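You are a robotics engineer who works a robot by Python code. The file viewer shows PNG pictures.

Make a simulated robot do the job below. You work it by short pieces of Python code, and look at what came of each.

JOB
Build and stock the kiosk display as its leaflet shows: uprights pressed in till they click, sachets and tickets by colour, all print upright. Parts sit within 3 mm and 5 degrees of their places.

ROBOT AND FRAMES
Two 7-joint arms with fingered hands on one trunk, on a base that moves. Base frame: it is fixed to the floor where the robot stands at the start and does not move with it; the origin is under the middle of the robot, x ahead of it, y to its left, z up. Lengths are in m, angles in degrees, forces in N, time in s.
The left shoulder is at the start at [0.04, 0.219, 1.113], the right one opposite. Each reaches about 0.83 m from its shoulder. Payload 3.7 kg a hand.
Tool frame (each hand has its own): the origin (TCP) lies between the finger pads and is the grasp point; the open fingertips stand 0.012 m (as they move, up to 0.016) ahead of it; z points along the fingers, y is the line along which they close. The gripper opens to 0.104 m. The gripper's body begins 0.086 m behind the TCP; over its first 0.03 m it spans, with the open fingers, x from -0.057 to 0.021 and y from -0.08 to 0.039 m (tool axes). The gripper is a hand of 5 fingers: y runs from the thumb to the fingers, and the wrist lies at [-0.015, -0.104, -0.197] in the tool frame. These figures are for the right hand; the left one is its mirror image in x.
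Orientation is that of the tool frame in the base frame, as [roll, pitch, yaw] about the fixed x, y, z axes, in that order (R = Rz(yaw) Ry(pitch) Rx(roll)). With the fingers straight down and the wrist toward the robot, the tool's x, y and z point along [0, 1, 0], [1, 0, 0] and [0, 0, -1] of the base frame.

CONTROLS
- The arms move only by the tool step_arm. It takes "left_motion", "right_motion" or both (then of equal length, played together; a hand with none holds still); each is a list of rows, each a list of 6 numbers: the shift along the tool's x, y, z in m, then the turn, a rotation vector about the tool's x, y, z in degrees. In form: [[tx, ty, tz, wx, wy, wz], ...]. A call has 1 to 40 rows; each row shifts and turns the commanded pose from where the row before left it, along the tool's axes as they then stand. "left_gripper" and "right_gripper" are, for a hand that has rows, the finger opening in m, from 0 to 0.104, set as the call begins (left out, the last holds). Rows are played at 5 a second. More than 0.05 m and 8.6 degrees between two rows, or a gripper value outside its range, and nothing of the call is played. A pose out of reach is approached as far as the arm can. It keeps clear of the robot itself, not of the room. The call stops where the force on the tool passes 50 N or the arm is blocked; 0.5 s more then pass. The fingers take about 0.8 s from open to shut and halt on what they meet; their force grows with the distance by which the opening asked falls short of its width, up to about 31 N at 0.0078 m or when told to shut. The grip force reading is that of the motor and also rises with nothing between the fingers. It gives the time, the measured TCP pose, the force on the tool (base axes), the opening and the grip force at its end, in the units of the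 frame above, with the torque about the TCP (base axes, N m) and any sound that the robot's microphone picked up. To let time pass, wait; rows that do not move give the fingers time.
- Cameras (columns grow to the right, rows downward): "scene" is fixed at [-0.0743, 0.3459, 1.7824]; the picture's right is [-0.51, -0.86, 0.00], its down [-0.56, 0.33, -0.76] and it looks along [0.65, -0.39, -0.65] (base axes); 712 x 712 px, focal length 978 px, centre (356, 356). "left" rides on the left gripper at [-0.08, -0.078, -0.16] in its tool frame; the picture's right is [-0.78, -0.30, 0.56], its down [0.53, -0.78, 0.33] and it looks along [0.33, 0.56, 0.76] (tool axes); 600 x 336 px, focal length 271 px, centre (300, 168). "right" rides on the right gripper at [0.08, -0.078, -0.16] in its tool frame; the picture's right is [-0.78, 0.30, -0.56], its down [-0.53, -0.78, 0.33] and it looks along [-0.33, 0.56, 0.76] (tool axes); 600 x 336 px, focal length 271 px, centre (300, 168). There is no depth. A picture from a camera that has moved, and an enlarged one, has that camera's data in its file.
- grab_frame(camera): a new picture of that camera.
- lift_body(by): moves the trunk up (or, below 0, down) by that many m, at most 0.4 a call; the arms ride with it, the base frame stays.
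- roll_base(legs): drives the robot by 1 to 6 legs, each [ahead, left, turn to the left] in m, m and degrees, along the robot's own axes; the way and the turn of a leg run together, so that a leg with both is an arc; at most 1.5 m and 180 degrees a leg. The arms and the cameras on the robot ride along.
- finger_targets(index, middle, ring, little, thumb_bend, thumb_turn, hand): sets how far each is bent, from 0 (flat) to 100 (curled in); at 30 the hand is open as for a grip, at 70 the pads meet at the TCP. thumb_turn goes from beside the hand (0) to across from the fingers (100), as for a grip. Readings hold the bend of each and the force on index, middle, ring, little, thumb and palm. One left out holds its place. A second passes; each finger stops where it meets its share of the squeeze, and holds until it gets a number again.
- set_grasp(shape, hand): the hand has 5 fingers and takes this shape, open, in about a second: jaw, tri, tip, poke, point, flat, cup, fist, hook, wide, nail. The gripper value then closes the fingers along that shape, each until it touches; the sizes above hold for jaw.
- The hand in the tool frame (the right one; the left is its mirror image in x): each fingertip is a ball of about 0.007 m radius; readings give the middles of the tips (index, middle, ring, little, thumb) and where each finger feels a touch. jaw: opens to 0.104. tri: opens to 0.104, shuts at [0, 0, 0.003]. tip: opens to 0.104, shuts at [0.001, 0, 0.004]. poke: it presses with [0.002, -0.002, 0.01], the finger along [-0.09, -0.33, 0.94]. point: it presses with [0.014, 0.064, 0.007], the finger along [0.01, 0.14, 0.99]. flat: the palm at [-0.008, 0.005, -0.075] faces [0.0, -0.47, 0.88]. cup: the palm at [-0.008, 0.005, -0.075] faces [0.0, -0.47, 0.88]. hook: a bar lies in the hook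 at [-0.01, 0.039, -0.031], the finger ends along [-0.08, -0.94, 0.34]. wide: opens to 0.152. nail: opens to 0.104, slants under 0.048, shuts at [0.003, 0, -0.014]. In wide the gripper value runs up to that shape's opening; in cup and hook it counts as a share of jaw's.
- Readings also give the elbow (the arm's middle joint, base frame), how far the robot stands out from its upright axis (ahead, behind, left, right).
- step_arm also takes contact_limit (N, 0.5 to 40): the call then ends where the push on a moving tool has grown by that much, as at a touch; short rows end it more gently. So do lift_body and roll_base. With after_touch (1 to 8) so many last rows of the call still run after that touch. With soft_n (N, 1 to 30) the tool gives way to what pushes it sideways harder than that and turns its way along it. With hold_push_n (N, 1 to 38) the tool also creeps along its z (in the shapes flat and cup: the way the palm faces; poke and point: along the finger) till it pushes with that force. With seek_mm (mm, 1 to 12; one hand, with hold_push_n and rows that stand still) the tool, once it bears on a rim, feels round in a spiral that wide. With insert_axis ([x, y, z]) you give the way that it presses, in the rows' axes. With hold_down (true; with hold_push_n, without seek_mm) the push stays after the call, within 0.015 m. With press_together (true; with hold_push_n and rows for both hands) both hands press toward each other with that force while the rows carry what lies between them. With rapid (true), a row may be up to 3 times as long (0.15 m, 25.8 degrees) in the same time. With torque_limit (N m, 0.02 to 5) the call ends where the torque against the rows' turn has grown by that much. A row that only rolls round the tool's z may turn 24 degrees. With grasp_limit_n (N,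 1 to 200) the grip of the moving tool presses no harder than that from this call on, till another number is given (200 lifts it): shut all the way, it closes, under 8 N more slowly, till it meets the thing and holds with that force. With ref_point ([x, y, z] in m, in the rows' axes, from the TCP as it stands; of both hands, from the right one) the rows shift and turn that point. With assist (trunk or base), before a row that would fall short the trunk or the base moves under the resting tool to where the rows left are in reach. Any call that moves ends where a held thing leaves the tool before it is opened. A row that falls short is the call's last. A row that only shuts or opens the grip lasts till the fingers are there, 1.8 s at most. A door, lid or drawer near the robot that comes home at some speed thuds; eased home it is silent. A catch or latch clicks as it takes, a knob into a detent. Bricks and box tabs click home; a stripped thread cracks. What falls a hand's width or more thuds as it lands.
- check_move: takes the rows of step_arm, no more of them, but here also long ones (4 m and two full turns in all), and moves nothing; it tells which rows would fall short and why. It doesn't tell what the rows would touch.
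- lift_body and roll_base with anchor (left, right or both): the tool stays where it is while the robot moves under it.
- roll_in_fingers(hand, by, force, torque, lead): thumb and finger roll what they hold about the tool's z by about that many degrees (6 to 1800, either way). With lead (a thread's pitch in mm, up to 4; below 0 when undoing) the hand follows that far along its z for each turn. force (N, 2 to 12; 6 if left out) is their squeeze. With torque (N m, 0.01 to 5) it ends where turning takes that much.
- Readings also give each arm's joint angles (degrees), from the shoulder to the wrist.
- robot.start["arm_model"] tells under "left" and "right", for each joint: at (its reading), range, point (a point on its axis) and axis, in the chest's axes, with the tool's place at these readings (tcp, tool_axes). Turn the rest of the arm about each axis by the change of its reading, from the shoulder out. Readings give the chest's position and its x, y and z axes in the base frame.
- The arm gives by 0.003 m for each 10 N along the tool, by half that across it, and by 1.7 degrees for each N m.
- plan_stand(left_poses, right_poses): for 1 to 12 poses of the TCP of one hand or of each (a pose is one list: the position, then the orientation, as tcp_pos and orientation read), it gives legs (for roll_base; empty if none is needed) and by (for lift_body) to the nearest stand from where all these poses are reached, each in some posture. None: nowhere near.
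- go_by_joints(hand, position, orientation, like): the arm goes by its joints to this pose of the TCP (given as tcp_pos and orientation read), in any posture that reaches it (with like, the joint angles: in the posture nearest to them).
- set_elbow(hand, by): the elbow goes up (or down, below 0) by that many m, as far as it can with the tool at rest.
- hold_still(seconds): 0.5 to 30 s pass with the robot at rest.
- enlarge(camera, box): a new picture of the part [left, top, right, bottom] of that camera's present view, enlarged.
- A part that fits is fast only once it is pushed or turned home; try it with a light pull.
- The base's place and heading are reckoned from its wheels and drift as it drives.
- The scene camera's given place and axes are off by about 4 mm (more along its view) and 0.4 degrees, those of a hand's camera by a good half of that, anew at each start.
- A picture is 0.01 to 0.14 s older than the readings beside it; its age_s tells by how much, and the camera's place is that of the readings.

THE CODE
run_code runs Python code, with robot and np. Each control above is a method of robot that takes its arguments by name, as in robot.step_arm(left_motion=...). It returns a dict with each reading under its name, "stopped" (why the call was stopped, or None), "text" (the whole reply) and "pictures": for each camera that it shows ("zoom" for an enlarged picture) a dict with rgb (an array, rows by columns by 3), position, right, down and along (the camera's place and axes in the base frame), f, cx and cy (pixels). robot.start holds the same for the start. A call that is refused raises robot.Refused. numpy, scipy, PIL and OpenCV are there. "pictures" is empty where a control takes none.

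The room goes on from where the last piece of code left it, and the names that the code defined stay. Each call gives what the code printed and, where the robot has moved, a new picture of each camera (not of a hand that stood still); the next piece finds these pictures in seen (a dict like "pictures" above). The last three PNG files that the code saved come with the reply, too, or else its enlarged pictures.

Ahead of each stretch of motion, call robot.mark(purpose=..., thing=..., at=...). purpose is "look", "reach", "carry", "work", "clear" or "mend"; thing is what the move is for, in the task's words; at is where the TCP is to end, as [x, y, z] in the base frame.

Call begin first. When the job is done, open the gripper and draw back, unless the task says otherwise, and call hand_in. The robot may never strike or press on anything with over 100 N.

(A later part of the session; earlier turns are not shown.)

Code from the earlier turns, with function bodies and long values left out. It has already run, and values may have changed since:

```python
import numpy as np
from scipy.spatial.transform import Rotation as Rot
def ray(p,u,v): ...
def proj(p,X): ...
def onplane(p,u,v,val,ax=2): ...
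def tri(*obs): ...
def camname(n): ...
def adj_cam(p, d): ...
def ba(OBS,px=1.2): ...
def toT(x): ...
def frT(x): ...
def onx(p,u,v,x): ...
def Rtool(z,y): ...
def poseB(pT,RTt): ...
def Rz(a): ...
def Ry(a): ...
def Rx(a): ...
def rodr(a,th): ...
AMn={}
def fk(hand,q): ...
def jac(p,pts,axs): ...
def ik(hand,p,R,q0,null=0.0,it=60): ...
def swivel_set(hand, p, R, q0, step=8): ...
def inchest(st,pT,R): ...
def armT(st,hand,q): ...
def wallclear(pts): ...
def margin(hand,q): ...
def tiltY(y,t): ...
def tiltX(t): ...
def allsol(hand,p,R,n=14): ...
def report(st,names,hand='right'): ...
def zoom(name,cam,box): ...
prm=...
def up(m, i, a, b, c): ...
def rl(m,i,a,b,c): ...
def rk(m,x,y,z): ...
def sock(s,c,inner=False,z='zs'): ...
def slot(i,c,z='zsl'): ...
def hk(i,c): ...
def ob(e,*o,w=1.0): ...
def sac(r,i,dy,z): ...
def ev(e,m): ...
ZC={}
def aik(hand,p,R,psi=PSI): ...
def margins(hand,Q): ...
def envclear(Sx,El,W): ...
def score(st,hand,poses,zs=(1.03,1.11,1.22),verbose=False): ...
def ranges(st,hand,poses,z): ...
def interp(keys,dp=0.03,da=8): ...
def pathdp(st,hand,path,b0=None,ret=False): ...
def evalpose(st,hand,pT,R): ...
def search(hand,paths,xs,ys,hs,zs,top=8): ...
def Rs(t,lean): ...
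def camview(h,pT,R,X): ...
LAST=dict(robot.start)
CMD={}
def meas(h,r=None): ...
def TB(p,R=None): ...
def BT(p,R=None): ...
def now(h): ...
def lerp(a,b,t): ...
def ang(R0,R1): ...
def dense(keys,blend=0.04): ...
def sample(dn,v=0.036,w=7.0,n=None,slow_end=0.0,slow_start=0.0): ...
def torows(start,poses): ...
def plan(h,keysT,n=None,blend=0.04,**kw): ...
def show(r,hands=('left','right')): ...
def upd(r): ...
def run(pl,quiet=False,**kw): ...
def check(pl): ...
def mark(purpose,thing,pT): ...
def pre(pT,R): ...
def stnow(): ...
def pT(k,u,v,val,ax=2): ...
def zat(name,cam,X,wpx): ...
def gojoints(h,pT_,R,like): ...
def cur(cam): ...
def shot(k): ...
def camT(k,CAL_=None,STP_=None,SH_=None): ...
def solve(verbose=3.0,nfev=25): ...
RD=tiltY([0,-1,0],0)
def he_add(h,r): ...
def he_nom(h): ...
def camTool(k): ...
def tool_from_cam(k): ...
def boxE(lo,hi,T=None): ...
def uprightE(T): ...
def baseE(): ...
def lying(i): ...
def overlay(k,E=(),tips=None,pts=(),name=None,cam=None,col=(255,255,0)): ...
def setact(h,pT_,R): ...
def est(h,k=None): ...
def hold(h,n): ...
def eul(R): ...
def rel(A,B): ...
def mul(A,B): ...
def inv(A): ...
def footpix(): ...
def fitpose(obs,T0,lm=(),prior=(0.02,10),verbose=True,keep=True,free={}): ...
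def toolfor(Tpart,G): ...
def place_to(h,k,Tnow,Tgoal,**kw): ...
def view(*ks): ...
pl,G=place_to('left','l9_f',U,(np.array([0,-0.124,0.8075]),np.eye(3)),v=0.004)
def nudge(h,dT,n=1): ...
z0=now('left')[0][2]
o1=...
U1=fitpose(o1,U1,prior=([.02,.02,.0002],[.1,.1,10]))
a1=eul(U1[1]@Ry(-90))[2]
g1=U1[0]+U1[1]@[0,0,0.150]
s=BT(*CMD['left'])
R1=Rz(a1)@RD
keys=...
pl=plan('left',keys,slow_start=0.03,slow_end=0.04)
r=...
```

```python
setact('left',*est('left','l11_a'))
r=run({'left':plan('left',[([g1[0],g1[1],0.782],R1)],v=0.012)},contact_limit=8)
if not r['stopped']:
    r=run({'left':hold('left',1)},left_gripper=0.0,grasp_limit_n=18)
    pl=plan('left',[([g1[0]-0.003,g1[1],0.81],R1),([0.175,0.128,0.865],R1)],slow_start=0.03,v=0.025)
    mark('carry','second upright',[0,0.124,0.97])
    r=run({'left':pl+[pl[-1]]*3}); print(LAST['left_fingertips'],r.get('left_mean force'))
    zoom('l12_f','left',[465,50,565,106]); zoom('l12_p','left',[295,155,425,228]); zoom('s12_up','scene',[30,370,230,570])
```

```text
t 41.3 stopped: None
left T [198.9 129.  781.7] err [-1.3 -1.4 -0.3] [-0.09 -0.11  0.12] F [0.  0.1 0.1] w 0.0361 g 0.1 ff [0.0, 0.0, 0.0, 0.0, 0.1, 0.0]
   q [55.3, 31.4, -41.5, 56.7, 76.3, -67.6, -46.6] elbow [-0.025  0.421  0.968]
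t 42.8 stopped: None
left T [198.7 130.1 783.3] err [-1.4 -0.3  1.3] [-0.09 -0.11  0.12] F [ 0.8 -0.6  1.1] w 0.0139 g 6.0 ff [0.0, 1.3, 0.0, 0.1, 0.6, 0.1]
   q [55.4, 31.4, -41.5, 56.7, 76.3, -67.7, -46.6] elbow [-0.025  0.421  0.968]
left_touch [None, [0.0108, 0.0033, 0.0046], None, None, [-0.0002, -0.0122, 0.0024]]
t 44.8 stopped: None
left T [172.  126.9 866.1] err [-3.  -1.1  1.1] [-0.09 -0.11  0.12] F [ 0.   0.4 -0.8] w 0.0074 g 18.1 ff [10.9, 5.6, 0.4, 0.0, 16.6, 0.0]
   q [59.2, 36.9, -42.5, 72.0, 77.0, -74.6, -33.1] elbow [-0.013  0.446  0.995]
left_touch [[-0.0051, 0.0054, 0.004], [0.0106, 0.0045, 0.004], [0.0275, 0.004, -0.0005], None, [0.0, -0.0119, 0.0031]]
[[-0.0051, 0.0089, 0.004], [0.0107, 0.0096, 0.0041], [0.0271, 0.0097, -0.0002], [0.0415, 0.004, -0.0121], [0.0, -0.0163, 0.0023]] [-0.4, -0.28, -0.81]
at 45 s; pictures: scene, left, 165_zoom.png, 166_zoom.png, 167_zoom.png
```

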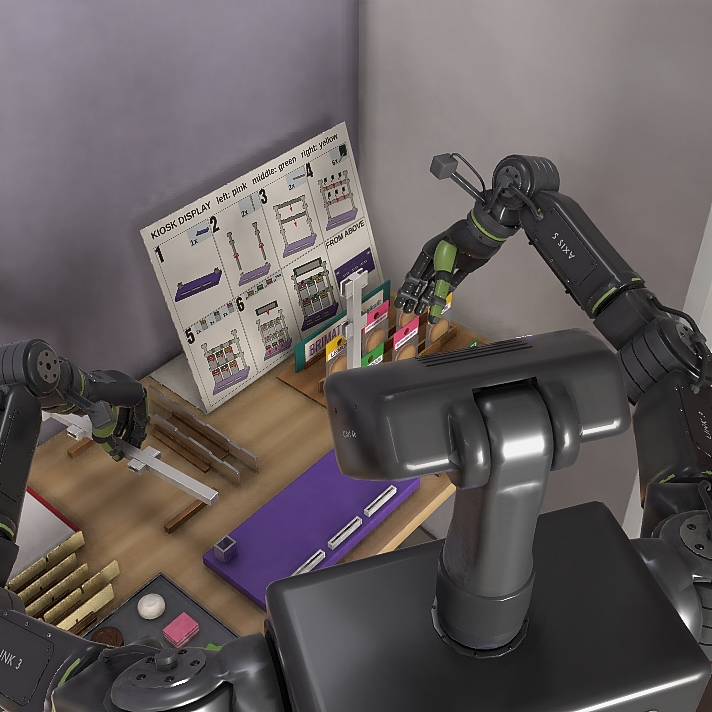

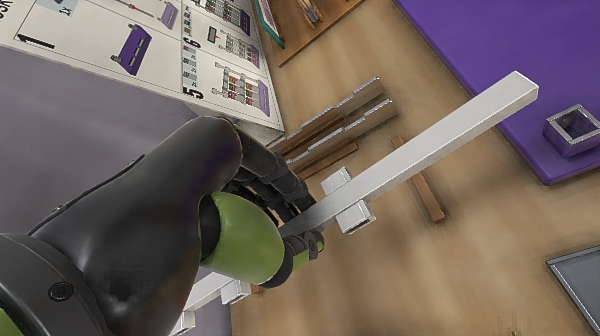

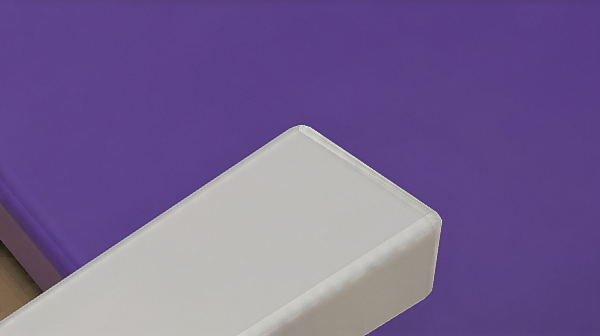

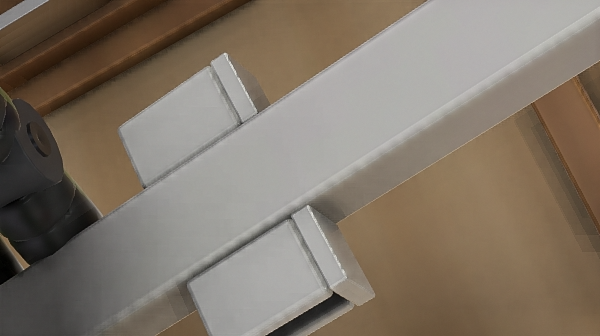

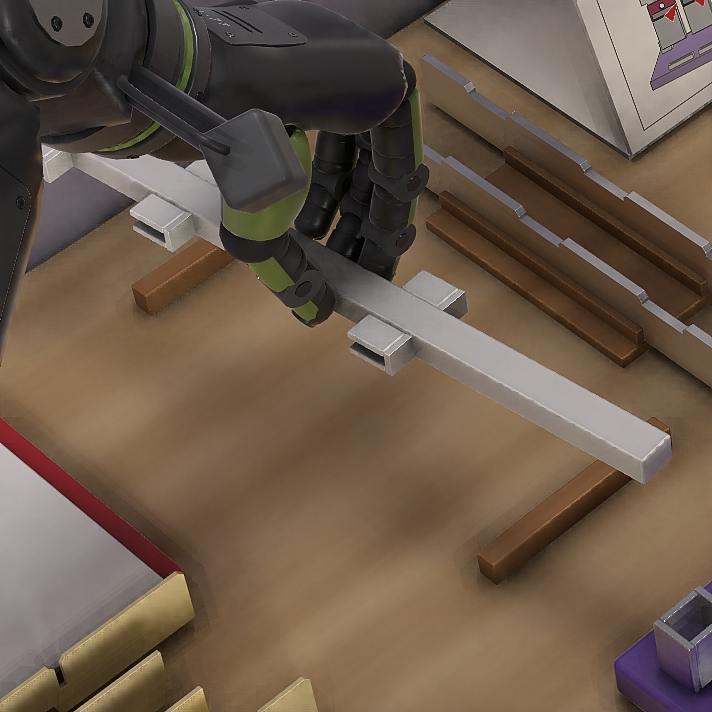

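```python
o=[('l12_f','-a,-b,0',300,123),('l12_f','-a,b,0',442,217),('l12_f','a,b,0',432,293),
('l12_p','-pa,-c,p1',118,128),('l12_p','-pa,8,p1',187,283),('l12_p','-pa,8,p1-pf',308,205),('l12_p','-pa,c,p1-pf',347,279),('l12_p','pa,c,p1-pf',375,296),('l12_p','-pa,-c,p1-pf',226,53),
('s12_up','-a,b,0',642,459),('s12_up','-a,-b,0',671,436),('s12_up','a,b,0',643,484),('s12_up','-pa,c,p1',348,334),('s12_up','-pa,-c,p1',423,270),('s12_up','-pa,c,p2',131,210),('s12_up','pa,c,p1-pf',391,375),('s12_up','pa,c,p2-pf',171,251)]
tl=tool_from_cam('l12_f'); U=fitpose(o,mul(tl,G)); tl=tool_from_cam('l12_f'); G=rel(tl,U); print(G[0],eul(U[1]@Ry(-90)))
def lift(by,**kw):
    before={h:meas(h) for h in ('left','right')}
    r=upd(robot.lift_body(by=by,**kw))
    for h in ('left','right'):
        if kw.get('anchor') not in (h,'both'): CMD[h]=(CMD[h][0]+[0,0,by],CMD[h][1])
    show(r); print(LAST['trunk travel left (down, up)']); return r
setact('left',*est('left','l12_f'))
mark('carry','second upright',[0,0.124,0.97])
r=lift(0.105)
hover=toolfor((np.array([0,0.124,0.8057+0.012]),np.eye(3)),G)
s=BT(*CMD['left']); via=lerp(s,hover,0.5); via=(via[0]+[0,0,0.012],via[1],0.08); via2=(hover[0]+[0.003,0.0,0.018],hover[1],0.015)
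pl=plan('left',[via,via2,hover],slow_end=0.05,w=6)
print([mul(BT(p,R),G)[0].round(3).tolist() for p,R in pl[::2]])
check({'left':pl})
```

```text
fit p [ 24.1 112.7 862.1] eul [82.44 87.48 89.58] rms 0.9 sd [0.57 0.45 0.76] [0.45 0.19 0.13] {}
[-0.15    0.0028  0.0046] [ 2.5  -0.33  7.14]
t 46.6 stopped: None
left T [172.5 127.7 969.7] err [-0.1  0.1 -1.7] [ 0.01  0.16 -0.05] F [-0.5  0.4 -0.3] w 0.0073 g 18.0 ff [10.7, 5.8, 0.6, 0.0, 17.1, 0.1]
   q [59.1, 37.1, -42.6, 72.2, 77.3, -74.6, -33.1] elbow [-0.011  0.45   1.1  ]
right T [ -21.  -231.7 1084.2] err [ 2.2 -0.7 -0.8] [0. 0. 0.] F [ 0.  -0.2  0.2] w 0.1037 g 0.1 ff [0.1, 0.0, 0.0, 0.1, 0.0, 0.0]
   q [80.1, 28.3, -51.4, 49.9, -96.2, 88.2, -146.0] elbow [-0.367 -0.219  1.186]
left_touch [[-0.0056, 0.0055, 0.0039], [0.0105, 0.0046, 0.0036], [0.0271, 0.0042, -0.0009], None, [-0.0001, -0.0112, 0.0032]]
[-0.458, 0.013]
[[0.019, 0.112, 0.961], [0.002, 0.114, 0.935], [-0.01, 0.116, 0.909], [-0.017, 0.118, 0.885], [-0.018, 0.12, 0.865], [-0.015, 0.122, 0.85], [-0.009, 0.123, 0.84], [-0.001, 0.124, 0.835], [0.0, 0.124, 0.82]]
{'left': 18} every row is in reach
at 47 s; pictures: scene, right, left
```

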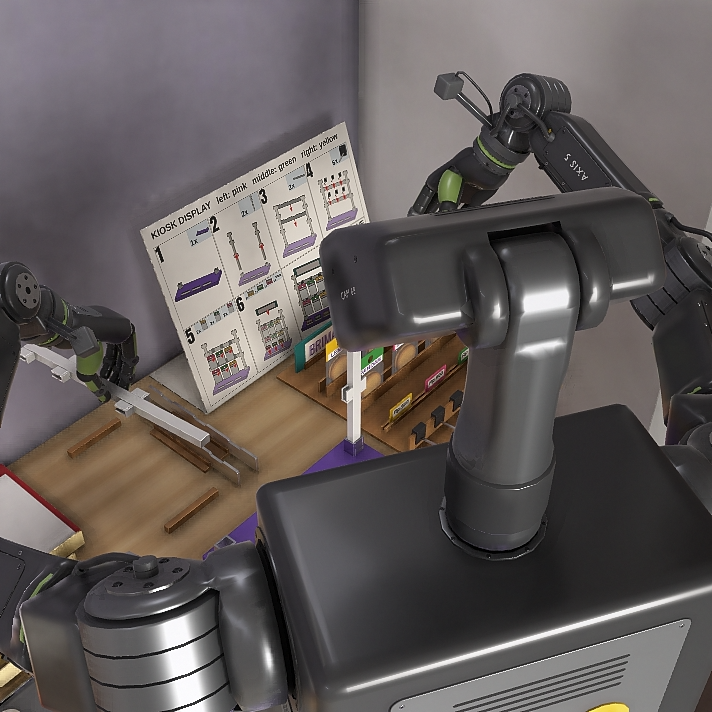

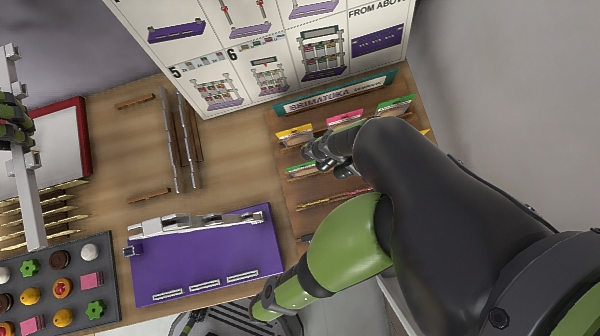

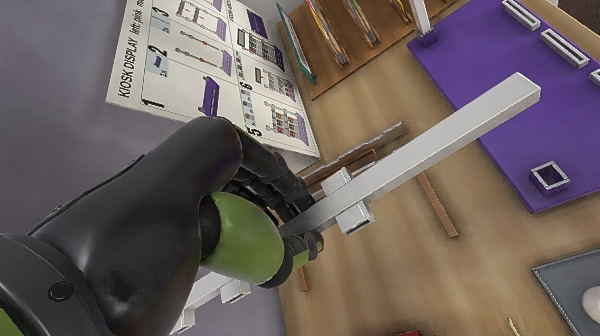

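```python
r=run({'left':pl+[pl[-1]]*2})
zat('l13_f','left',[0,0.124,0.809],110); zat('r13_f','right',[0,0.124,0.83],100); zat('l13_p','left',[0,0.124,0.93],140)
```

```text
t 50.7 stopped: None
left T [ -4.  120.3 967.3] err [-0.1 -0.7 -0.4] [0.14 0.36 0.12] F [-0.3 -0.1 -0.6] w 0.0074 g 18.0 ff [10.3, 6.1, 0.5, 0.1, 16.7, 0.0]
   q [25.0, 39.0, -74.2, 126.1, -52.4, -70.4, -6.2] elbow [-0.114  0.514  0.988]
left_touch [[-0.0047, 0.0034, 0.0037], [0.0102, 0.0036, 0.0044], [0.0274, 0.0037, -0.0014], None, [0.0002, -0.0117, 0.0029]]
at 51 s; pictures: scene, left, 174_zoom.png, 176_zoom.png, 178_zoom.png
```

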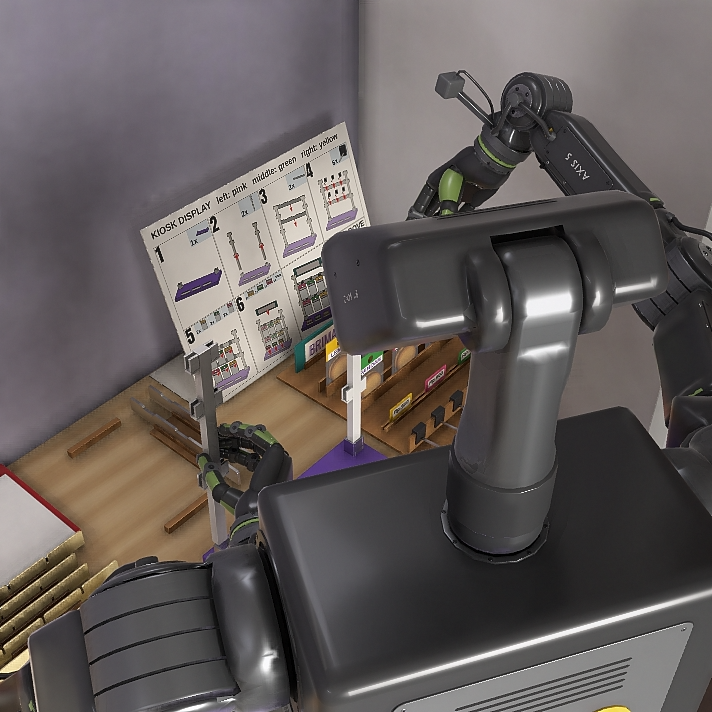

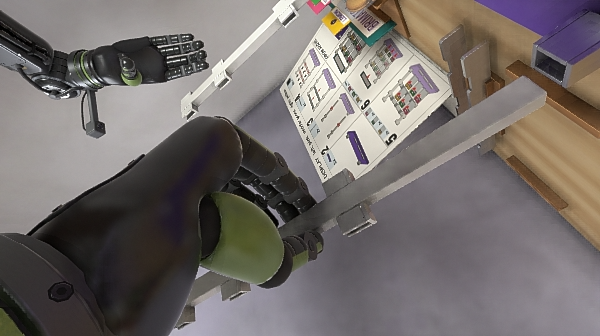

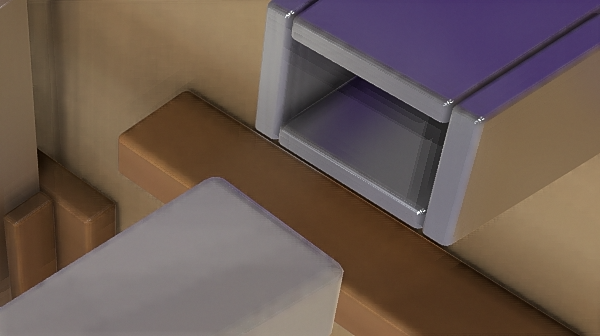

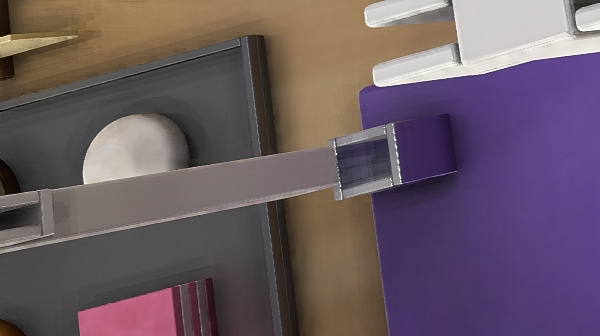

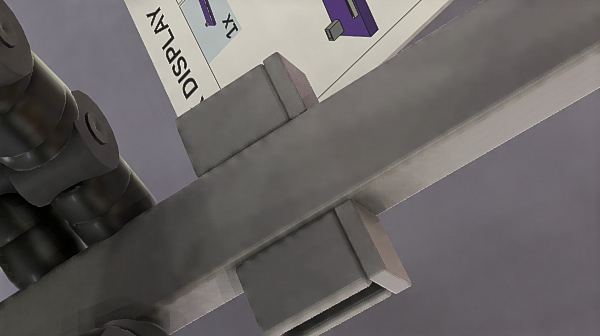

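```python
zat('s13_h','scene',[0,0.124,1.08],110)
```

```text
at 51 s; pictures: 181_zoom.png
```

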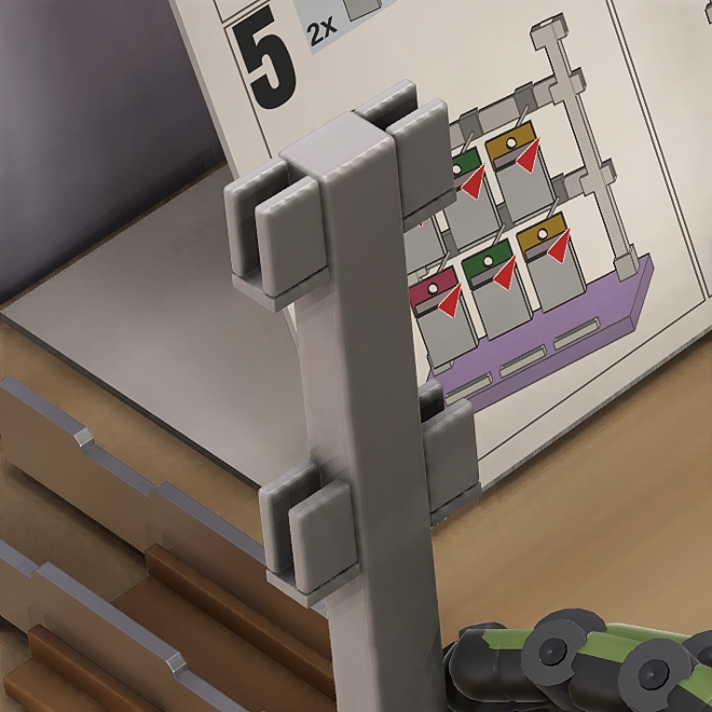

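```python
o=[('l13_f','-a,-b,0',216,176),('l13_f','-a,b,0',344,267),
('r13_f','a,-b,0',331,146),('r13_f','-a,-b,0',334,186),('r13_f','pa,-c,p1-pf',50,189),('r13_f','-pa,-c,p1-pf',53,236),
('l13_p','-pa,-c,p1',176,119),('l13_p','-pa,8,p1',235,266),('l13_p','-pa,8,p1-pf',350,198),('l13_p','-pa,c,p1-pf',385,269),('l13_p','pa,c,p1-pf',412,285),('l13_p','-pa,-c,p1-pf',278,51),
('s13_h','a,b,L',279,151),('s13_h','a,-b,L',349,110),('s13_h','-a,-b,L',394,137),('s13_h','-a,b,L',324,179),('s13_h','pa,c,L',223,187),('s13_h','-pa,-c,L',447,103),('s13_h','pa,c,p2',258,488),('s13_h','-pa,-c,p2',472,402),('s13_h','-pa,c,p2-pf',308,609)]
lm=[('l13_f',sock(1,'BR'),255,128),('l13_f',sock(1,'FL'),480,123),('l13_f',sock(1,'BL'),449,246),('l13_f',sock(1,'FR',1),291,36),('l13_f',sock(1,'FL',1),447,124),('l13_f',sock(1,'BL',1),424,209),('l13_f',sock(1,'BR',1),280,129),
('r13_f',sock(1,'BL'),328,140),('r13_f',sock(1,'BR'),394,123),('r13_f',sock(1,'FR'),402,184),('r13_f',sock(1,'FL'),335,201),('r13_f',sock(1,'BR',z='zb'),450,113),('r13_f',sock(1,'FR',z='zb'),457,171)]
U=fitpose(o,(np.array([0,0.124,0.8177]),np.eye(3)),lm,free=dict(L=1,p2=1))
goal=(np.array([0,0.124,0.8082]),np.eye(3))
if np.linalg.norm(U[0]-goal[0])<0.02:
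    pl,G=place_to('left','l13_f',U,goal,v=0.006)
    r=run({'left':pl+[pl[-1]]})
    zat('l14_f','left',[0,0.124,0.806],100); zat('r14_f','right',[0,0.124,0.83],100)
```

```text
fit p [  0.1 130.8 819. ] eul [ 2.19  0.69 -0.6 ] rms 1.4 sd [0.25 0.15 0.14] [0.08 0.12 0.32] {'L': 301.9, 'p2': 237.1}
t 52.1 stopped: None
left T [ -6.9 119.  957.9] err [-2.4 -1.9 -0.5] [-0.29  0.   -0.27] F [-0.3  0.1 -0.7] w 0.0074 g 17.8 ff [10.4, 6.1, 0.5, 0.0, 16.8, 0.0]
   q [23.5, 37.9, -74.7, 123.0, -57.4, -69.6, -1.8] elbow [-0.115  0.511  0.983]
left_touch [[-0.0053, 0.0038, 0.004], [0.011, 0.0038, 0.0044], [0.0263, 0.0041, -0.0015], None, [0.0011, -0.0117, 0.0032]]
at 52 s; pictures: scene, left, 184_zoom.png, 186_zoom.png
```

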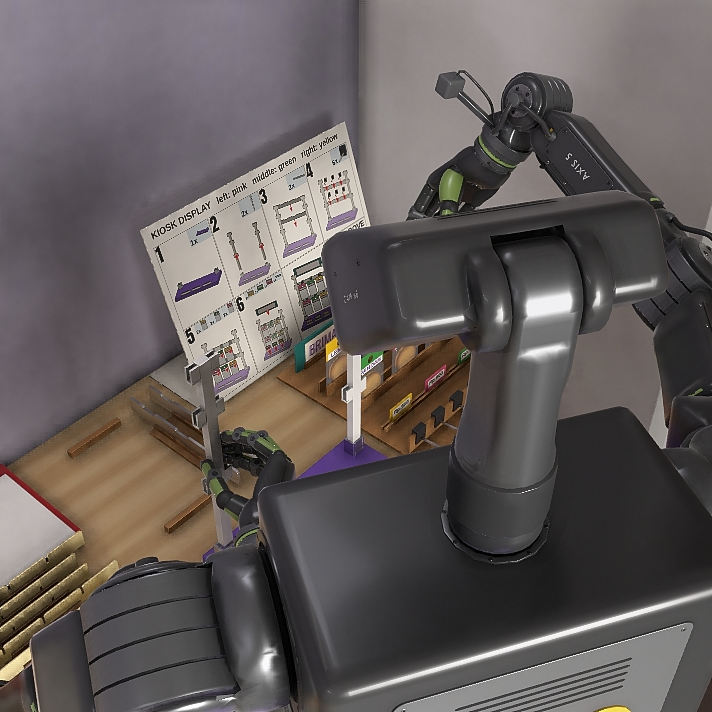

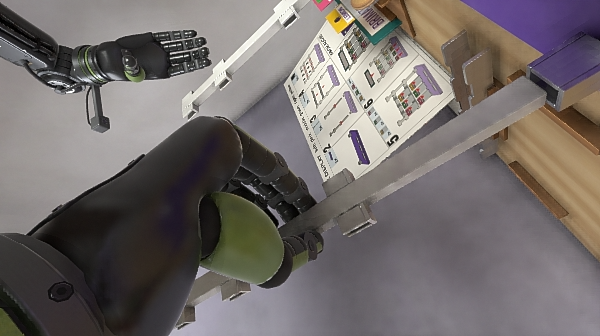

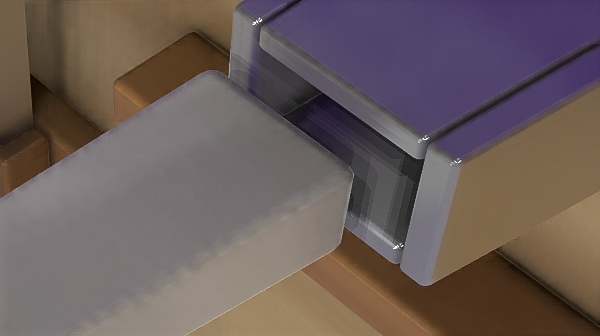

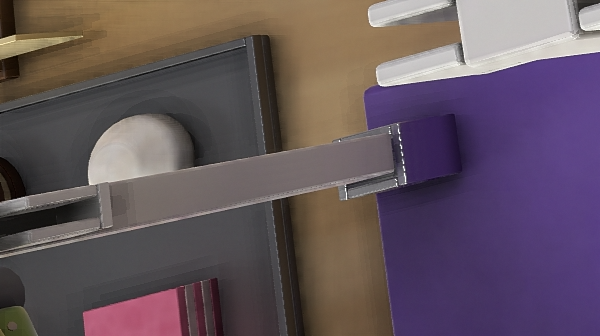

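```python
o=[('l14_f','-a,-b,0',213,69),('l14_f','-a,b,0',354,171),('l14_f','a,b,0',339,245),('r14_f','a,-b,0',390,133),('r14_f','-a,-b,0',394,173),('r14_f','pa,-c,p1-pf',107,183),('r14_f','-pa,-c,p1-pf',112,227)]
lm=[('l14_f',sock(1,'FR'),235,9),('l14_f',sock(1,'FL'),459,166),('l14_f',sock(1,'BL'),426,288),('l14_f',sock(1,'FR',1),260,47),('l14_f',sock(1,'FL',1),424,160),('l14_f',sock(1,'BL',1),402,246),
('r14_f',sock(1,'BL'),333,141),('r14_f',sock(1,'BR'),399,123),('r14_f',sock(1,'FR'),407,184),('r14_f',sock(1,'FL'),340,201),('r14_f',sock(1,'BR',z='zb'),455,113),('r14_f',sock(1,'FR',z='zb'),462,171)]
U=fitpose(o,goal,lm,prior=(0.003,0.5))
if np.linalg.norm(U[0]-goal[0])<0.004:
    pl,G=place_to('left','l14_f',U,(np.array([0,0.124,0.8075]),np.eye(3)),v=0.004)
    pl=pl+[pl[-1]]; t1=BT(*pl[-1]); down=[TB(t1[0]-[0,0,0.004*k],t1[1]) for k in range(1,8)]
    mark('work','upright pressed into its socket',t1[0]-[0,0,0.027]); z0=now('left')[0][2]
    r=run({'left':pl+down},contact_limit=4); print((z0-now('left')[0][2])*1000)
    zat('l15_f','left',[0,0.124,0.806],130)
```

```text
fit p [  0.6 121.7 808.4] eul [-0.35 -0.27 -0.11] rms 1.1 sd [0.27 0.15 0.13] [0.18 0.2  0.41] {}
t 54.7 stopped: stopped in row 9 (left hand): the force on the tool changed by as much as was asked; the commanded pose now lies on the row's line, as far along as the tool got
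left T [ -6.5 120.8 929.9] err [0. 0. 0.] [0. 0. 0.] F [0.3 0.9 1. ] w 0.0074 g 18.0 ff [10.4, 6.0, 0.4, 0.1, 16.8, 0.0]
   q [21.6, 37.2, -75.2, 118.8, -60.6, -68.4, 1.9] elbow [-0.126  0.514  0.976]
left_touch [[-0.0046, 0.0042, 0.0037], [0.0099, 0.0038, 0.0033], [0.0265, 0.004, -0.0018], None, [0.0014, -0.0111, 0.0032]]
28.000000000000025
at 55 s; pictures: scene, left, 190_zoom.png
```

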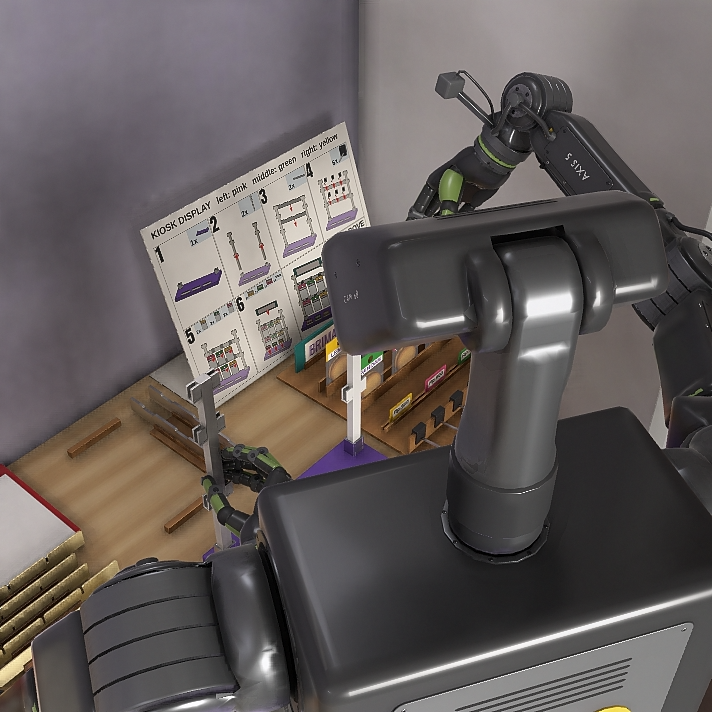

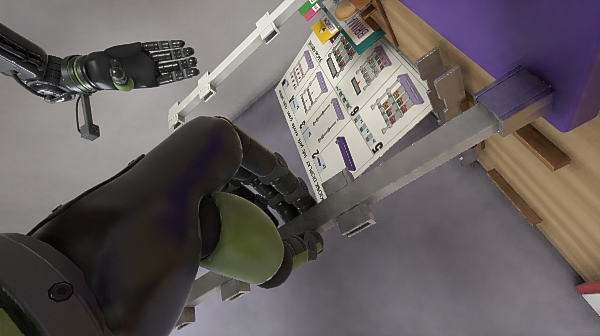

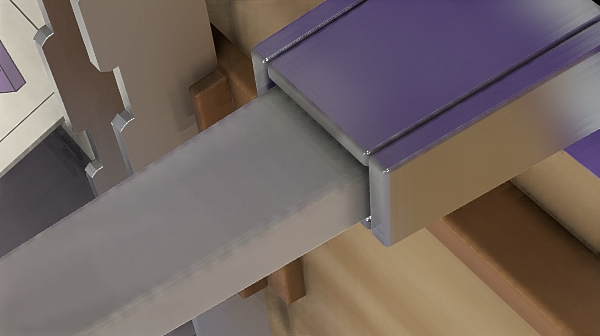

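```python
r=run({'left':nudge('left',[0,0,-0.009],8)},contact_limit=20)
if r.get('heard') and not r['stopped']:
    mark('work','light pull on the upright',now('left')[0]+[0,0,0.003])
    up_=nudge('left',[0,0,0.0105],5); r=run({'left':up_+[up_[-1]]*2}); print(r.get('left_mean force'),r.get('heard'))
```

```text
t 56.7 stopped: None
left T [ -8.  119.2 927.6] err [-1.5 -1.6  6.7] [-0.37 -0.34 -0.2 ] F [-0.3 -0.6 10.7] w 0.0064 g 17.7 ff [10.5, 6.3, 0.4, 0.0, 15.9, 0.1]
   q [21.3, 37.0, -75.2, 117.7, -61.9, -67.9, 3.1] elbow [-0.129  0.515  0.974]
left_touch [[-0.0074, 0.0039, 0.0043], [0.0103, 0.0047, 0.004], [0.027, 0.0039, 0.0001], None, [0.0015, -0.0123, 0.0031]]
heard snap
t 58.2 stopped: None
left T [ -5.9 118.9 930.2] err [ 0.6 -1.9 -1.2] [ 0.42  0.33 -0.2 ] F [-1.1 -2.  -3.1] w 0.0064 g 17.9 ff [11.4, 6.6, 0.3, 0.0, 15.6, 0.1]
   q [21.4, 37.2, -74.9, 119.0, -60.2, -68.2, 1.4] elbow [-0.127  0.514  0.975]
left_touch [[-0.0072, 0.0037, 0.0038], [0.0094, 0.004, 0.0037], [0.027, 0.0038, 0.0002], None, [-0.0001, -0.0127, 0.0035]]
[0.48, -2.44, -3.87] None
at 58 s; pictures: scene
```

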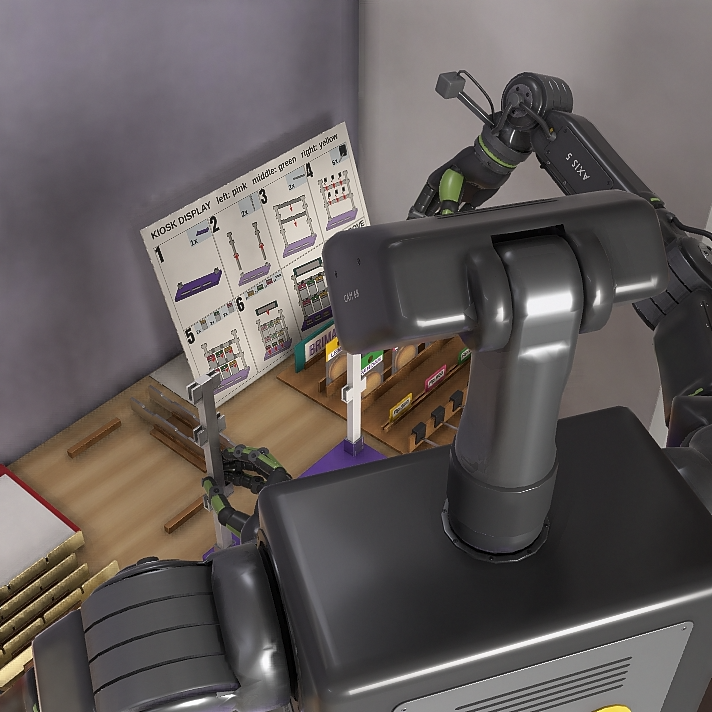

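```python
def psi_of(hand,q):
    _,_,pts,_=fk(hand,q); S,E,W=pts[1],pts[3],pts[5]; n=(W-S)/np.linalg.norm(W-S)
    dn=np.array([-0.3,0,-1.]); dn-=n*(dn@n); dn/=np.linalg.norm(dn); out=np.cross(n,dn)*ZC[hand]['s']; e=E-S
    return np.degrees(np.arctan2(e@out,e@dn))
def simik(hand,q0,posesC,w=np.ones(7),kn=0.0,pw=1,sub=2):
    q=np.array(q0,float); rg=AMn[hand][5]; mid=rg.mean(1); half=(rg[:,1]-rg[:,0])/2; out=[]; prev=fk(hand,q)[:2]
    for T in posesC:
        for s_ in range(1,sub+1):
            p,R=lerp(prev,T,s_/sub)
            for it in range(3):
                pc,Rc,pts,axs=fk(hand,q); e=np.r_[p-pc,Rot.from_matrix(R@Rc.T).as_rotvec()]
                J=jac(pc,pts,axs); Wi=np.diag(1/np.array(w,float)); Ji=Wi@J.T@np.linalg.inv(J@Wi@J.T+1e-6*np.eye(6)); dq=Ji@e
                if kn and it==0:
                    x=(q-mid)/half; dq+=(np.eye(7)-Ji@J)@(-np.sign(x)*np.abs(x)**pw/np.radians(half))*kn
                q=q+np.degrees(dq)
        prev=T; out.append(q.copy())
    return np.array(out)
DATA=[('right',[78.2,58.0,-33.9,126.9,-102.9,113.1,-125.9],[80.0,28.2,-51.1,49.8,-96.6,88.1,-146.1],10),
('left',[75.0,34.0,-55.0,70.7,85.7,-77.0,-28.0],[67.5,22.9,-53.8,41.9,84.7,-66.4,-52.0],7),
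('left',[69.4,29.0,-55.7,59.2,84.0,-69.6,-38.1],[74.9,1.2,-95.6,90.2,-13.0,-82.3,0.9],21),
('left',[71.5,-0.5,-98.4,86.3,-15.4,-82.2,2.8],[57.0,32.8,-41.5,59.4,76.7,-70.1,-44.1],20),
('left',[59.1,37.1,-42.6,72.2,77.3,-74.6,-33.1],[25.0,39.0,-74.2,126.1,-52.4,-70.4,-6.2],20)]
for h,qa,qb,n in DATA:
    A,B=fk(h,qa)[:2],fk(h,qb)[:2]; ps=[lerp(A,B,k/n) for k in range(1,n+1)]
    print(h,round(psi_of(h,qa)),'->',round(psi_of(h,qb)),[round(psi_of(h,simik(h,qa,ps,**kw)[-1])) for kw in (dict(),dict(kn=0.01),dict(kn=0.03,pw=3),dict(w=[3,3,3,2,1,1,1]))])
```

```text
right 51 -> 53 [43, 45, 47, 47]
left 60 -> 56 [58, 57, 58, 60]
left 59 -> 95 [92, 91, 92, 79]
left 95 -> 49 [70, 68, 69, 82]
left 51 -> 65 [63, 63, 63, 62]
at 58 s; pictures: none, as the robot has not moved
```

```python
print('leaflet',pT('scene0',207,414,0.765),pT('scene0',141,232,-0.052,1),pT('scene0',345,122,-0.46,1))
def cap(a,b,r0,r1=None,n=6): 
    r1=r0 if r1 is None else r1
    return [np.r_[np.array(a,float)+(np.array(b,float)-a)*t,r0+(r1-r0)*t] for t in np.linspace(0,1,n)]
def handS(h,w=0.02,tips=None):
    y_=w/2+0.007
    tips=np.array(tips) if tips is not None else np.array([[0.006,y_,0.004],[-0.011,y_,0.004],[-0.027,y_+0.001,0],[-0.042,y_+0.002,-0.012],[0,-y_,0.0025]])*([-1,1,1] if h=='left' else [1,1,1])
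    if h=='left': tips=tips*[-1,1,1]
    S=[]
    for t_,mx in zip(tips[:4],(0.012,-0.008,-0.027,-0.045)):
        mcp=np.array([mx,0.029,-0.079]); pip=(mcp+t_)/2+[0,0.009,0.0]; S+=cap(mcp,pip,0.011,0.010,4)+cap(pip,t_,0.010,0.007,6)
    cmc=np.array([0,-0.03,-0.09]); mp=(cmc+tips[4])/2+[0,-0.012,0]; S+=cap(cmc,mp,0.02,0.015,4)+cap(mp,tips[4],0.011,0.007,6)
    for mx in (0.006,-0.017,-0.04): S+=cap([mx,0.022,-0.088],[mx*0.8-0.003,-0.035,-0.125],0.017,0.02,5)
    S+=cap([-0.015,-0.045,-0.125],[-0.015,-0.08,-0.165],0.036,0.04,3)+[np.r_[0.085,-0.083,-0.171,0.024]]+cap([0.02,-0.09,-0.175],[0.085,-0.083,-0.175],0.012,n=4)
    S=np.array(S)
    if h=='left': S[:,0]*=-1
    return S
ENV={'table':([-137,-462,730],[354,1000,765]),'base':([-104,-144,765],[24,144,790]),'upL':([-6,104,781],[6,144,1083]),'upR':([-6,-144,781],[6,-104,1083]),
'leaf1':([238,-470,765],[360,-48,880]),'leaf2':([258,-470,880],[360,-48,980]),'leaf3':([280,-470,980],[360,-48,1100]),'back':([357,-600,0],[400,1000,2000]),
'gift':([60,210,765],[335,600,815]),'tray':([-122,183,765],[52,470,800]),'rack':([-116,-458,765],[205,-173,802]),'sach1':([55,-430,770],[65,-200,862]),'sach2':([115,-430,770],[125,-200,862]),'header':([182,-431,770],[189,-200,822]),
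'wall':([-315,-600,0],[400,-490,2000]),'door':([-1200,-600,0],[-315,-358,2000])}
def clearance(S,skip=()):
    out={}
    for n,(lo,hi) in ENV.items():
        if n in skip: continue
        lo=np.array(lo)/1000;hi=np.array(hi)/1000; d=np.linalg.norm(np.maximum(0,np.maximum(lo-S[:,:3],S[:,:3]-hi)),axis=1)-S[:,3]; out[n]=d.min()
    return out
def armS(h,q,st):
    pts=armT(st,h,q); return np.array(cap(pts[1],pts[3],0.062,0.07,7)+cap(pts[3],pts[5],0.06,0.05,10)+[np.r_[pts[5],0.06],np.r_[pts[3],0.078]])
def audit(h,pl,w=0.02,st=None,q0=None,extra=None,skip=(),every=False,dpsi=18,tips=None):
    st=st or stnow(); q0=LAST[h+'_joint angles'] if q0 is None else q0
    PT=[BT(p,R) for p,R in pl]; Q=simik(h,q0,[inchest(st,*T) for T in PT],kn=0.03,pw=3); HS=handS(h,w,tips); worst={}; mm=(999,)
    for i,(T,q) in enumerate(zip(PT,Q)):
        S=np.c_[T[0]+HS[:,:3]@T[1].T,HS[:,3]]; cs={'hand':clearance(S,skip)}; ps=psi_of(h,q)
        r=aik(h,*inchest(st,*T),np.radians([ps-dpsi,ps,ps+dpsi]))
        if r is not None: cs['arm']=clearance(np.vstack([armS(h,r[0][j,0],st) for j in range(3)]),skip)
        if extra is not None: cs['held']=clearance(np.c_[T[0]+extra[:,:3]@T[1].T,extra[:,3]],skip)
        for part,c in cs.items():
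            for n,d in c.items():
                if d<worst.get((part,n),(9,))[0]: worst[(part,n)]=(d,i)
        m=margins(h,q); mm=min(mm,(round(m),i))
        if every: print(i,T[0].round(3),q.astype(int),round(ps),round(m))
    print('audit: joint margin',mm,'end q',Q[-1].astype(int),'psi',round(psi_of(h,Q[-1])),{'%s/%s'%k:(round(v[0]*1000),v[1]) for k,v in sorted(worst.items(),key=lambda kv:kv[1][0])[:6]})
    return Q[-1]
s=BT(*CMD['left']); y=[0,-1,0]
keys=[(s[0]+[-0.04,0.002,0.002],s[1],0.012),([-0.04,0.215,0.95],tiltY(y,72),0.025),([0.10,0.225,0.96],tiltY(y,25),0.05),([0.17,0.10,0.95],tiltY(y,3),0.05),([0.175,0.05,0.94],RD)]
pl=plan('left',keys,slow_start=0.03); qe=audit('left',pl[3:],w=0.034,every=True); check({'left':pl})
```

```text
leaflet [224.8863 -47.1791 765.    ] [ 322.7699  -52.     1044.8616] [ 309.2134 -460.     1056.1101]
0 [-0.043  0.176  0.943] [ 15  44 -73 134 -53 -73   0] 63 10
1 [-0.037  0.205  0.948] [ 14  52 -70 141 -44 -73   2] 68 3
2 [-0.021  0.216  0.951] [ 17  57 -66 143 -31 -71   4] 73 0
3 [-0.001  0.218  0.953] [ 22  61 -61 143 -15 -67   6] 76 0
4 [0.019 0.219 0.954] [ 28  65 -58 141   0 -62   6] 78 3
5 [0.04  0.221 0.956] [ 33  67 -56 137  15 -56   3] 79 7
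6 [0.061 0.222 0.957] [ 38  69 -55 131  31 -52  -1] 79 13
7 [0.081 0.218 0.958] [ 44  68 -55 123  47 -50  -9] 77 20
8 [0.103 0.207 0.958] [ 49  64 -55 114  60 -52 -17] 74 29
9 [0.123 0.183 0.957] [ 53  57 -55 103  70 -56 -24] 71 41
10 [0.141 0.152 0.954] [ 57  49 -56  91  75 -60 -29] 67 52
11 [0.157 0.121 0.951] [ 61  41 -56  78  80 -63 -33] 64 52
12 [0.17  0.088 0.947] [ 65  33 -56  64  83 -65 -38] 62 49
13 [0.174 0.06  0.942] [ 67  27 -57  55  84 -66 -41] 60 49
14 [0.175 0.05  0.94 ] [ 68  25 -57  51  84 -66 -42] 60 48
audit: joint margin (0, 2) end q [ 68  25 -57  51  84 -66 -42] psi 60 {'hand/upL': (25, 0), 'hand/leaf2': (63, 14), 'hand/leaf3': (77, 14), 'arm/upL': (86, 14), 'hand/leaf1': (94, 14), 'arm/back': (106, 14)}
{'left': 18} every row is in reach
at 58 s; pictures: scene
```

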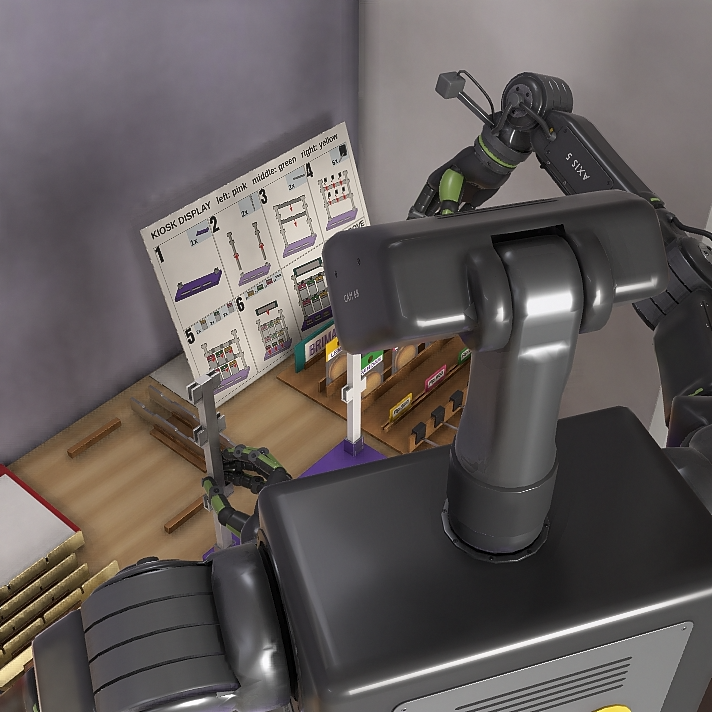

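```python
ENV.update(leaf1=([224,-470,765],[360,-46,880]),leaf2=([262,-470,880],[360,-46,980]),leaf3=([290,-470,980],[360,-46,1060]))
print('holder wall',pT('s_rail',240,388,0.0255,1),pT('s_rail2',297,222,0.0255,1),'base',pT('s_rail',211,441,0.035,1))
def railpath():
    s=BT(*CMD['left'])
    keys=[(s[0]+[-0.035,0.002,0.0],s[1],0.012),([-0.035,0.212,0.905],tiltY(y,84),0.025),([0.10,0.222,0.915],tiltY(y,40),0.05),([0.18,0.11,0.925],tiltY(y,5),0.05),([0.198,0.0201,0.925],RD)]
    return plan('left',keys,slow_start=0.03)
pl=railpath(); qe=audit('left',pl[2:],w=0.034)
if check({'left':pl}):
    mark('clear','upright',[-0.04,0.12,0.93])
    r=run({'left':nudge('left',[0,0,-0.0015],1)*4},left_gripper=0.032)
    print(LAST['left_width'])
```

```text
holder wall [259.3772  25.5    774.8468] [137.8515  25.5    778.5732] base [258.9166  35.     766.9118]
audit: joint margin (11, 4) end q [ 75  13 -63  25  93 -63 -56] psi 64 {'hand/upL': (23, 1), 'hand/leaf2': (26, 16), 'hand/leaf3': (47, 16), 'hand/leaf1': (54, 16), 'arm/upL': (64, 16), 'hand/tray': (75, 2)}
{'left': 19} every row is in reach
t 59.5 stopped: None
left T [ -6.  121.8 931.4] err [0.5 1.  1.5] [0.07 0.13 0.  ] F [-0.3  0.7 -0.5] w 0.032 g 0.0 ff [0.1, 0.0, 0.0, 0.0, 0.0, 0.0]
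   q [21.3, 37.3, -74.9, 118.8, -60.7, -68.1, 1.9] elbow [-0.127  0.516  0.975]
0.032
at 59 s; pictures: scene, left
```

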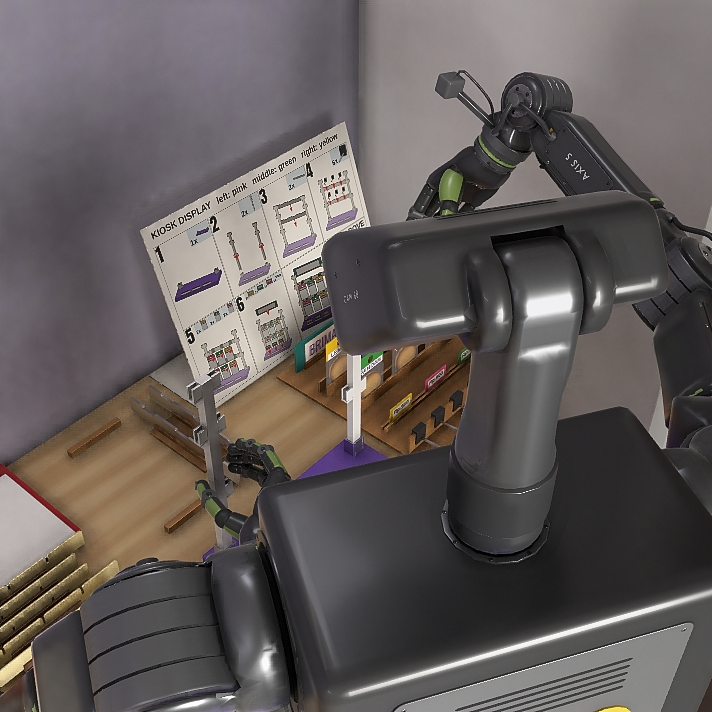

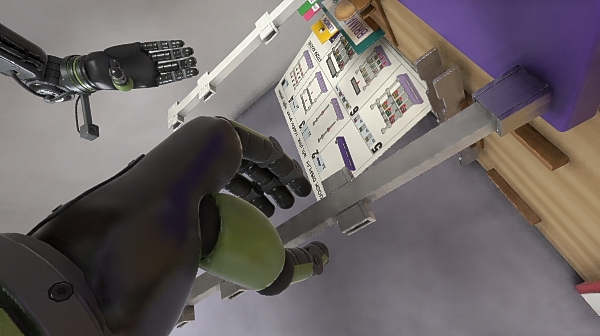

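```python
setact('left',*est('left')); pl=railpath()
mark('reach','rail',[0.198,0.02,0.789])
r=run({'left':pl[:8]+pl[8:]})
if not r['stopped']:
    r=lift(-0.10)
    setact('left',*est('left'))
    r=run({'left':plan('left',[([0.198,0.0201,0.806],RD)],v=0.008)},left_gripper=0.016)
    def railE(T):
        return boxE([-2.2,-115,-25],[2.2,115,0],T)+sum([boxE([-2.2,c-14,-2],[2.2,c+14,0],T) for c in (-72,0,72)],[])
    def railstore(i): return (np.array([prm['r%dx'%i],prm['r%dy'%i],prm['zr']])/1000,Rz(-90+prm['r%da'%i]))
    zat('l16_a','left',[0.18,0.02,0.79],150); overlay('l16_a',railE(railstore(1))+railE(railstore(2)),LAST['left_fingertips']); print(est('left'))
```

```text
t 64.5 stopped: None
left T [197.4  20.  925.7] err [-0.6 -0.1  0.7] [-0.1  -0.2  -0.05] F [-0.3 -0.9  0.2] w 0.0318 g 0.0 ff [0.0, 0.0, 0.0, 0.1, 0.1, 0.0]
   q [74.1, 15.6, -62.3, 30.8, 91.4, -63.5, -53.7] elbow [-0.013  0.315  1.144]
t 66.3 stopped: None
left T [196.6  21.  825.7] err [-1.4  0.9  0.7] [-0.1  -0.3  -0.05] F [-0.1 -0.8 -0.4] w 0.0318 g 0.1 ff [0.1, 0.0, 0.0, 0.0, 0.1, 0.0]
   q [74.5, 15.8, -64.1, 30.8, 93.0, -63.0, -53.8] elbow [-0.011  0.317  1.046]
right T [ -21.6 -230.4  984. ] err [ 1.6  0.6 -1. ] [ 0.   -0.13 -0.15] F [-0.5 -0.2  0.7] w 0.1037 g 0.0 ff [0.0, 0.0, 0.1, 0.1, 0.1, 0.0]
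   q [80.3, 28.3, -51.3, 49.7, -96.2, 88.3, -146.1] elbow [-0.37  -0.22   1.086]
[-0.358, 0.114]
t 68.0 stopped: None
left T [196.5  19.4 804.9] err [-1.5 -0.7 -1.1] [-0.1  -0.2  -0.05] F [0.8 0.1 0.8] w 0.0166 g 0.0 ff [0.0, 0.0, 0.1, 0.0, 0.0, 0.1]
   q [73.4, 13.4, -63.1, 25.8, 93.3, -61.7, -57.6] elbow [-0.018  0.306  1.04 ]
(array([0.1986, 0.0195, 0.8052]), array([[ 1.    , -0.0009,  0.0026],
       [-0.0009, -1.    , -0.001 ],
       [ 0.0026,  0.001 , -1.    ]]))
at 68 s; pictures: scene, right, left, ov_l16_a.png
```

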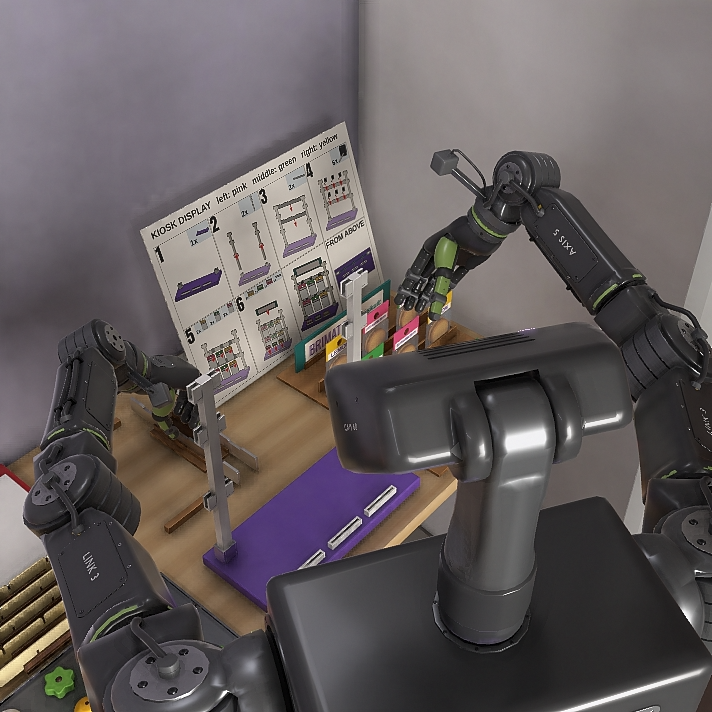

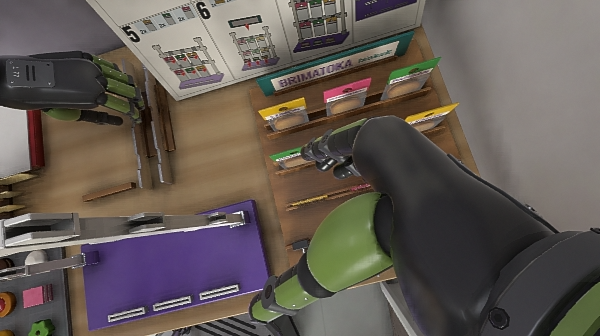

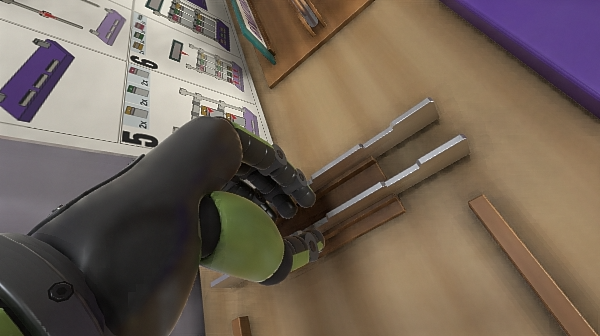

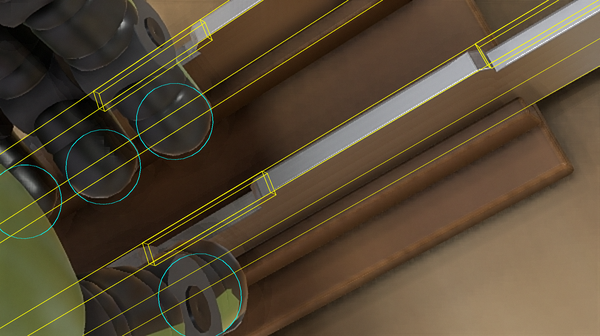

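```python
setact('left',*est('left','l16_a'))
r=run({'left':plan('left',[([0.198,0.0201,0.7885],RD)],v=0.008)},contact_limit=5)
if not r['stopped']:
    r=run({'left':hold('left',4)},left_gripper=0.0,grasp_limit_n=12); print(LAST['left_fingertips'])
    zat('l17_a','left',[0.16,0.02,0.79],200)
```

```text
t 69.2 stopped: None
left T [197.1  20.5 789.3] err [-0.9  0.4  0.8] [ 0.2   0.2  -0.15] F [-0.3  0.3  0.8] w 0.0166 g 0.1 ff [0.1, 0.5, 0.0, 0.0, 0.0, 0.0]
   q [73.0, 10.8, -62.2, 20.0, 93.7, -61.5, -61.5] elbow [-0.023  0.292  1.039]
left_touch [None, [0.0162, 0.0349, -0.0004], None, None, None]
t 70.9 stopped: None
left T [197.1  20.3 789.3] err [-0.9  0.2  0.8] [ 0.3   0.2  -0.05] F [ 0.8 -0.7  1.2] w 0.0 g 12.0 ff [7.2, 3.0, 2.3, 0.1, 11.8, 0.0]
   q [73.1, 10.8, -62.2, 20.0, 93.7, -61.5, -61.6] elbow [-0.026  0.295  1.041]
left_touch [[-0.0063, 0.0021, 0.0053], [0.0097, 0.002, 0.0038], [0.0285, 0.0024, -0.0002], None, [0.0005, -0.002, 0.0031]]
[[-0.0062, 0.0074, 0.0049], [0.0103, 0.0079, 0.0043], [0.028, 0.0062, -0.0002], [0.0432, 0.0035, -0.0129], [-0.0007, -0.0069, 0.0038]]
at 71 s; pictures: scene, left, 212_zoom.png
```

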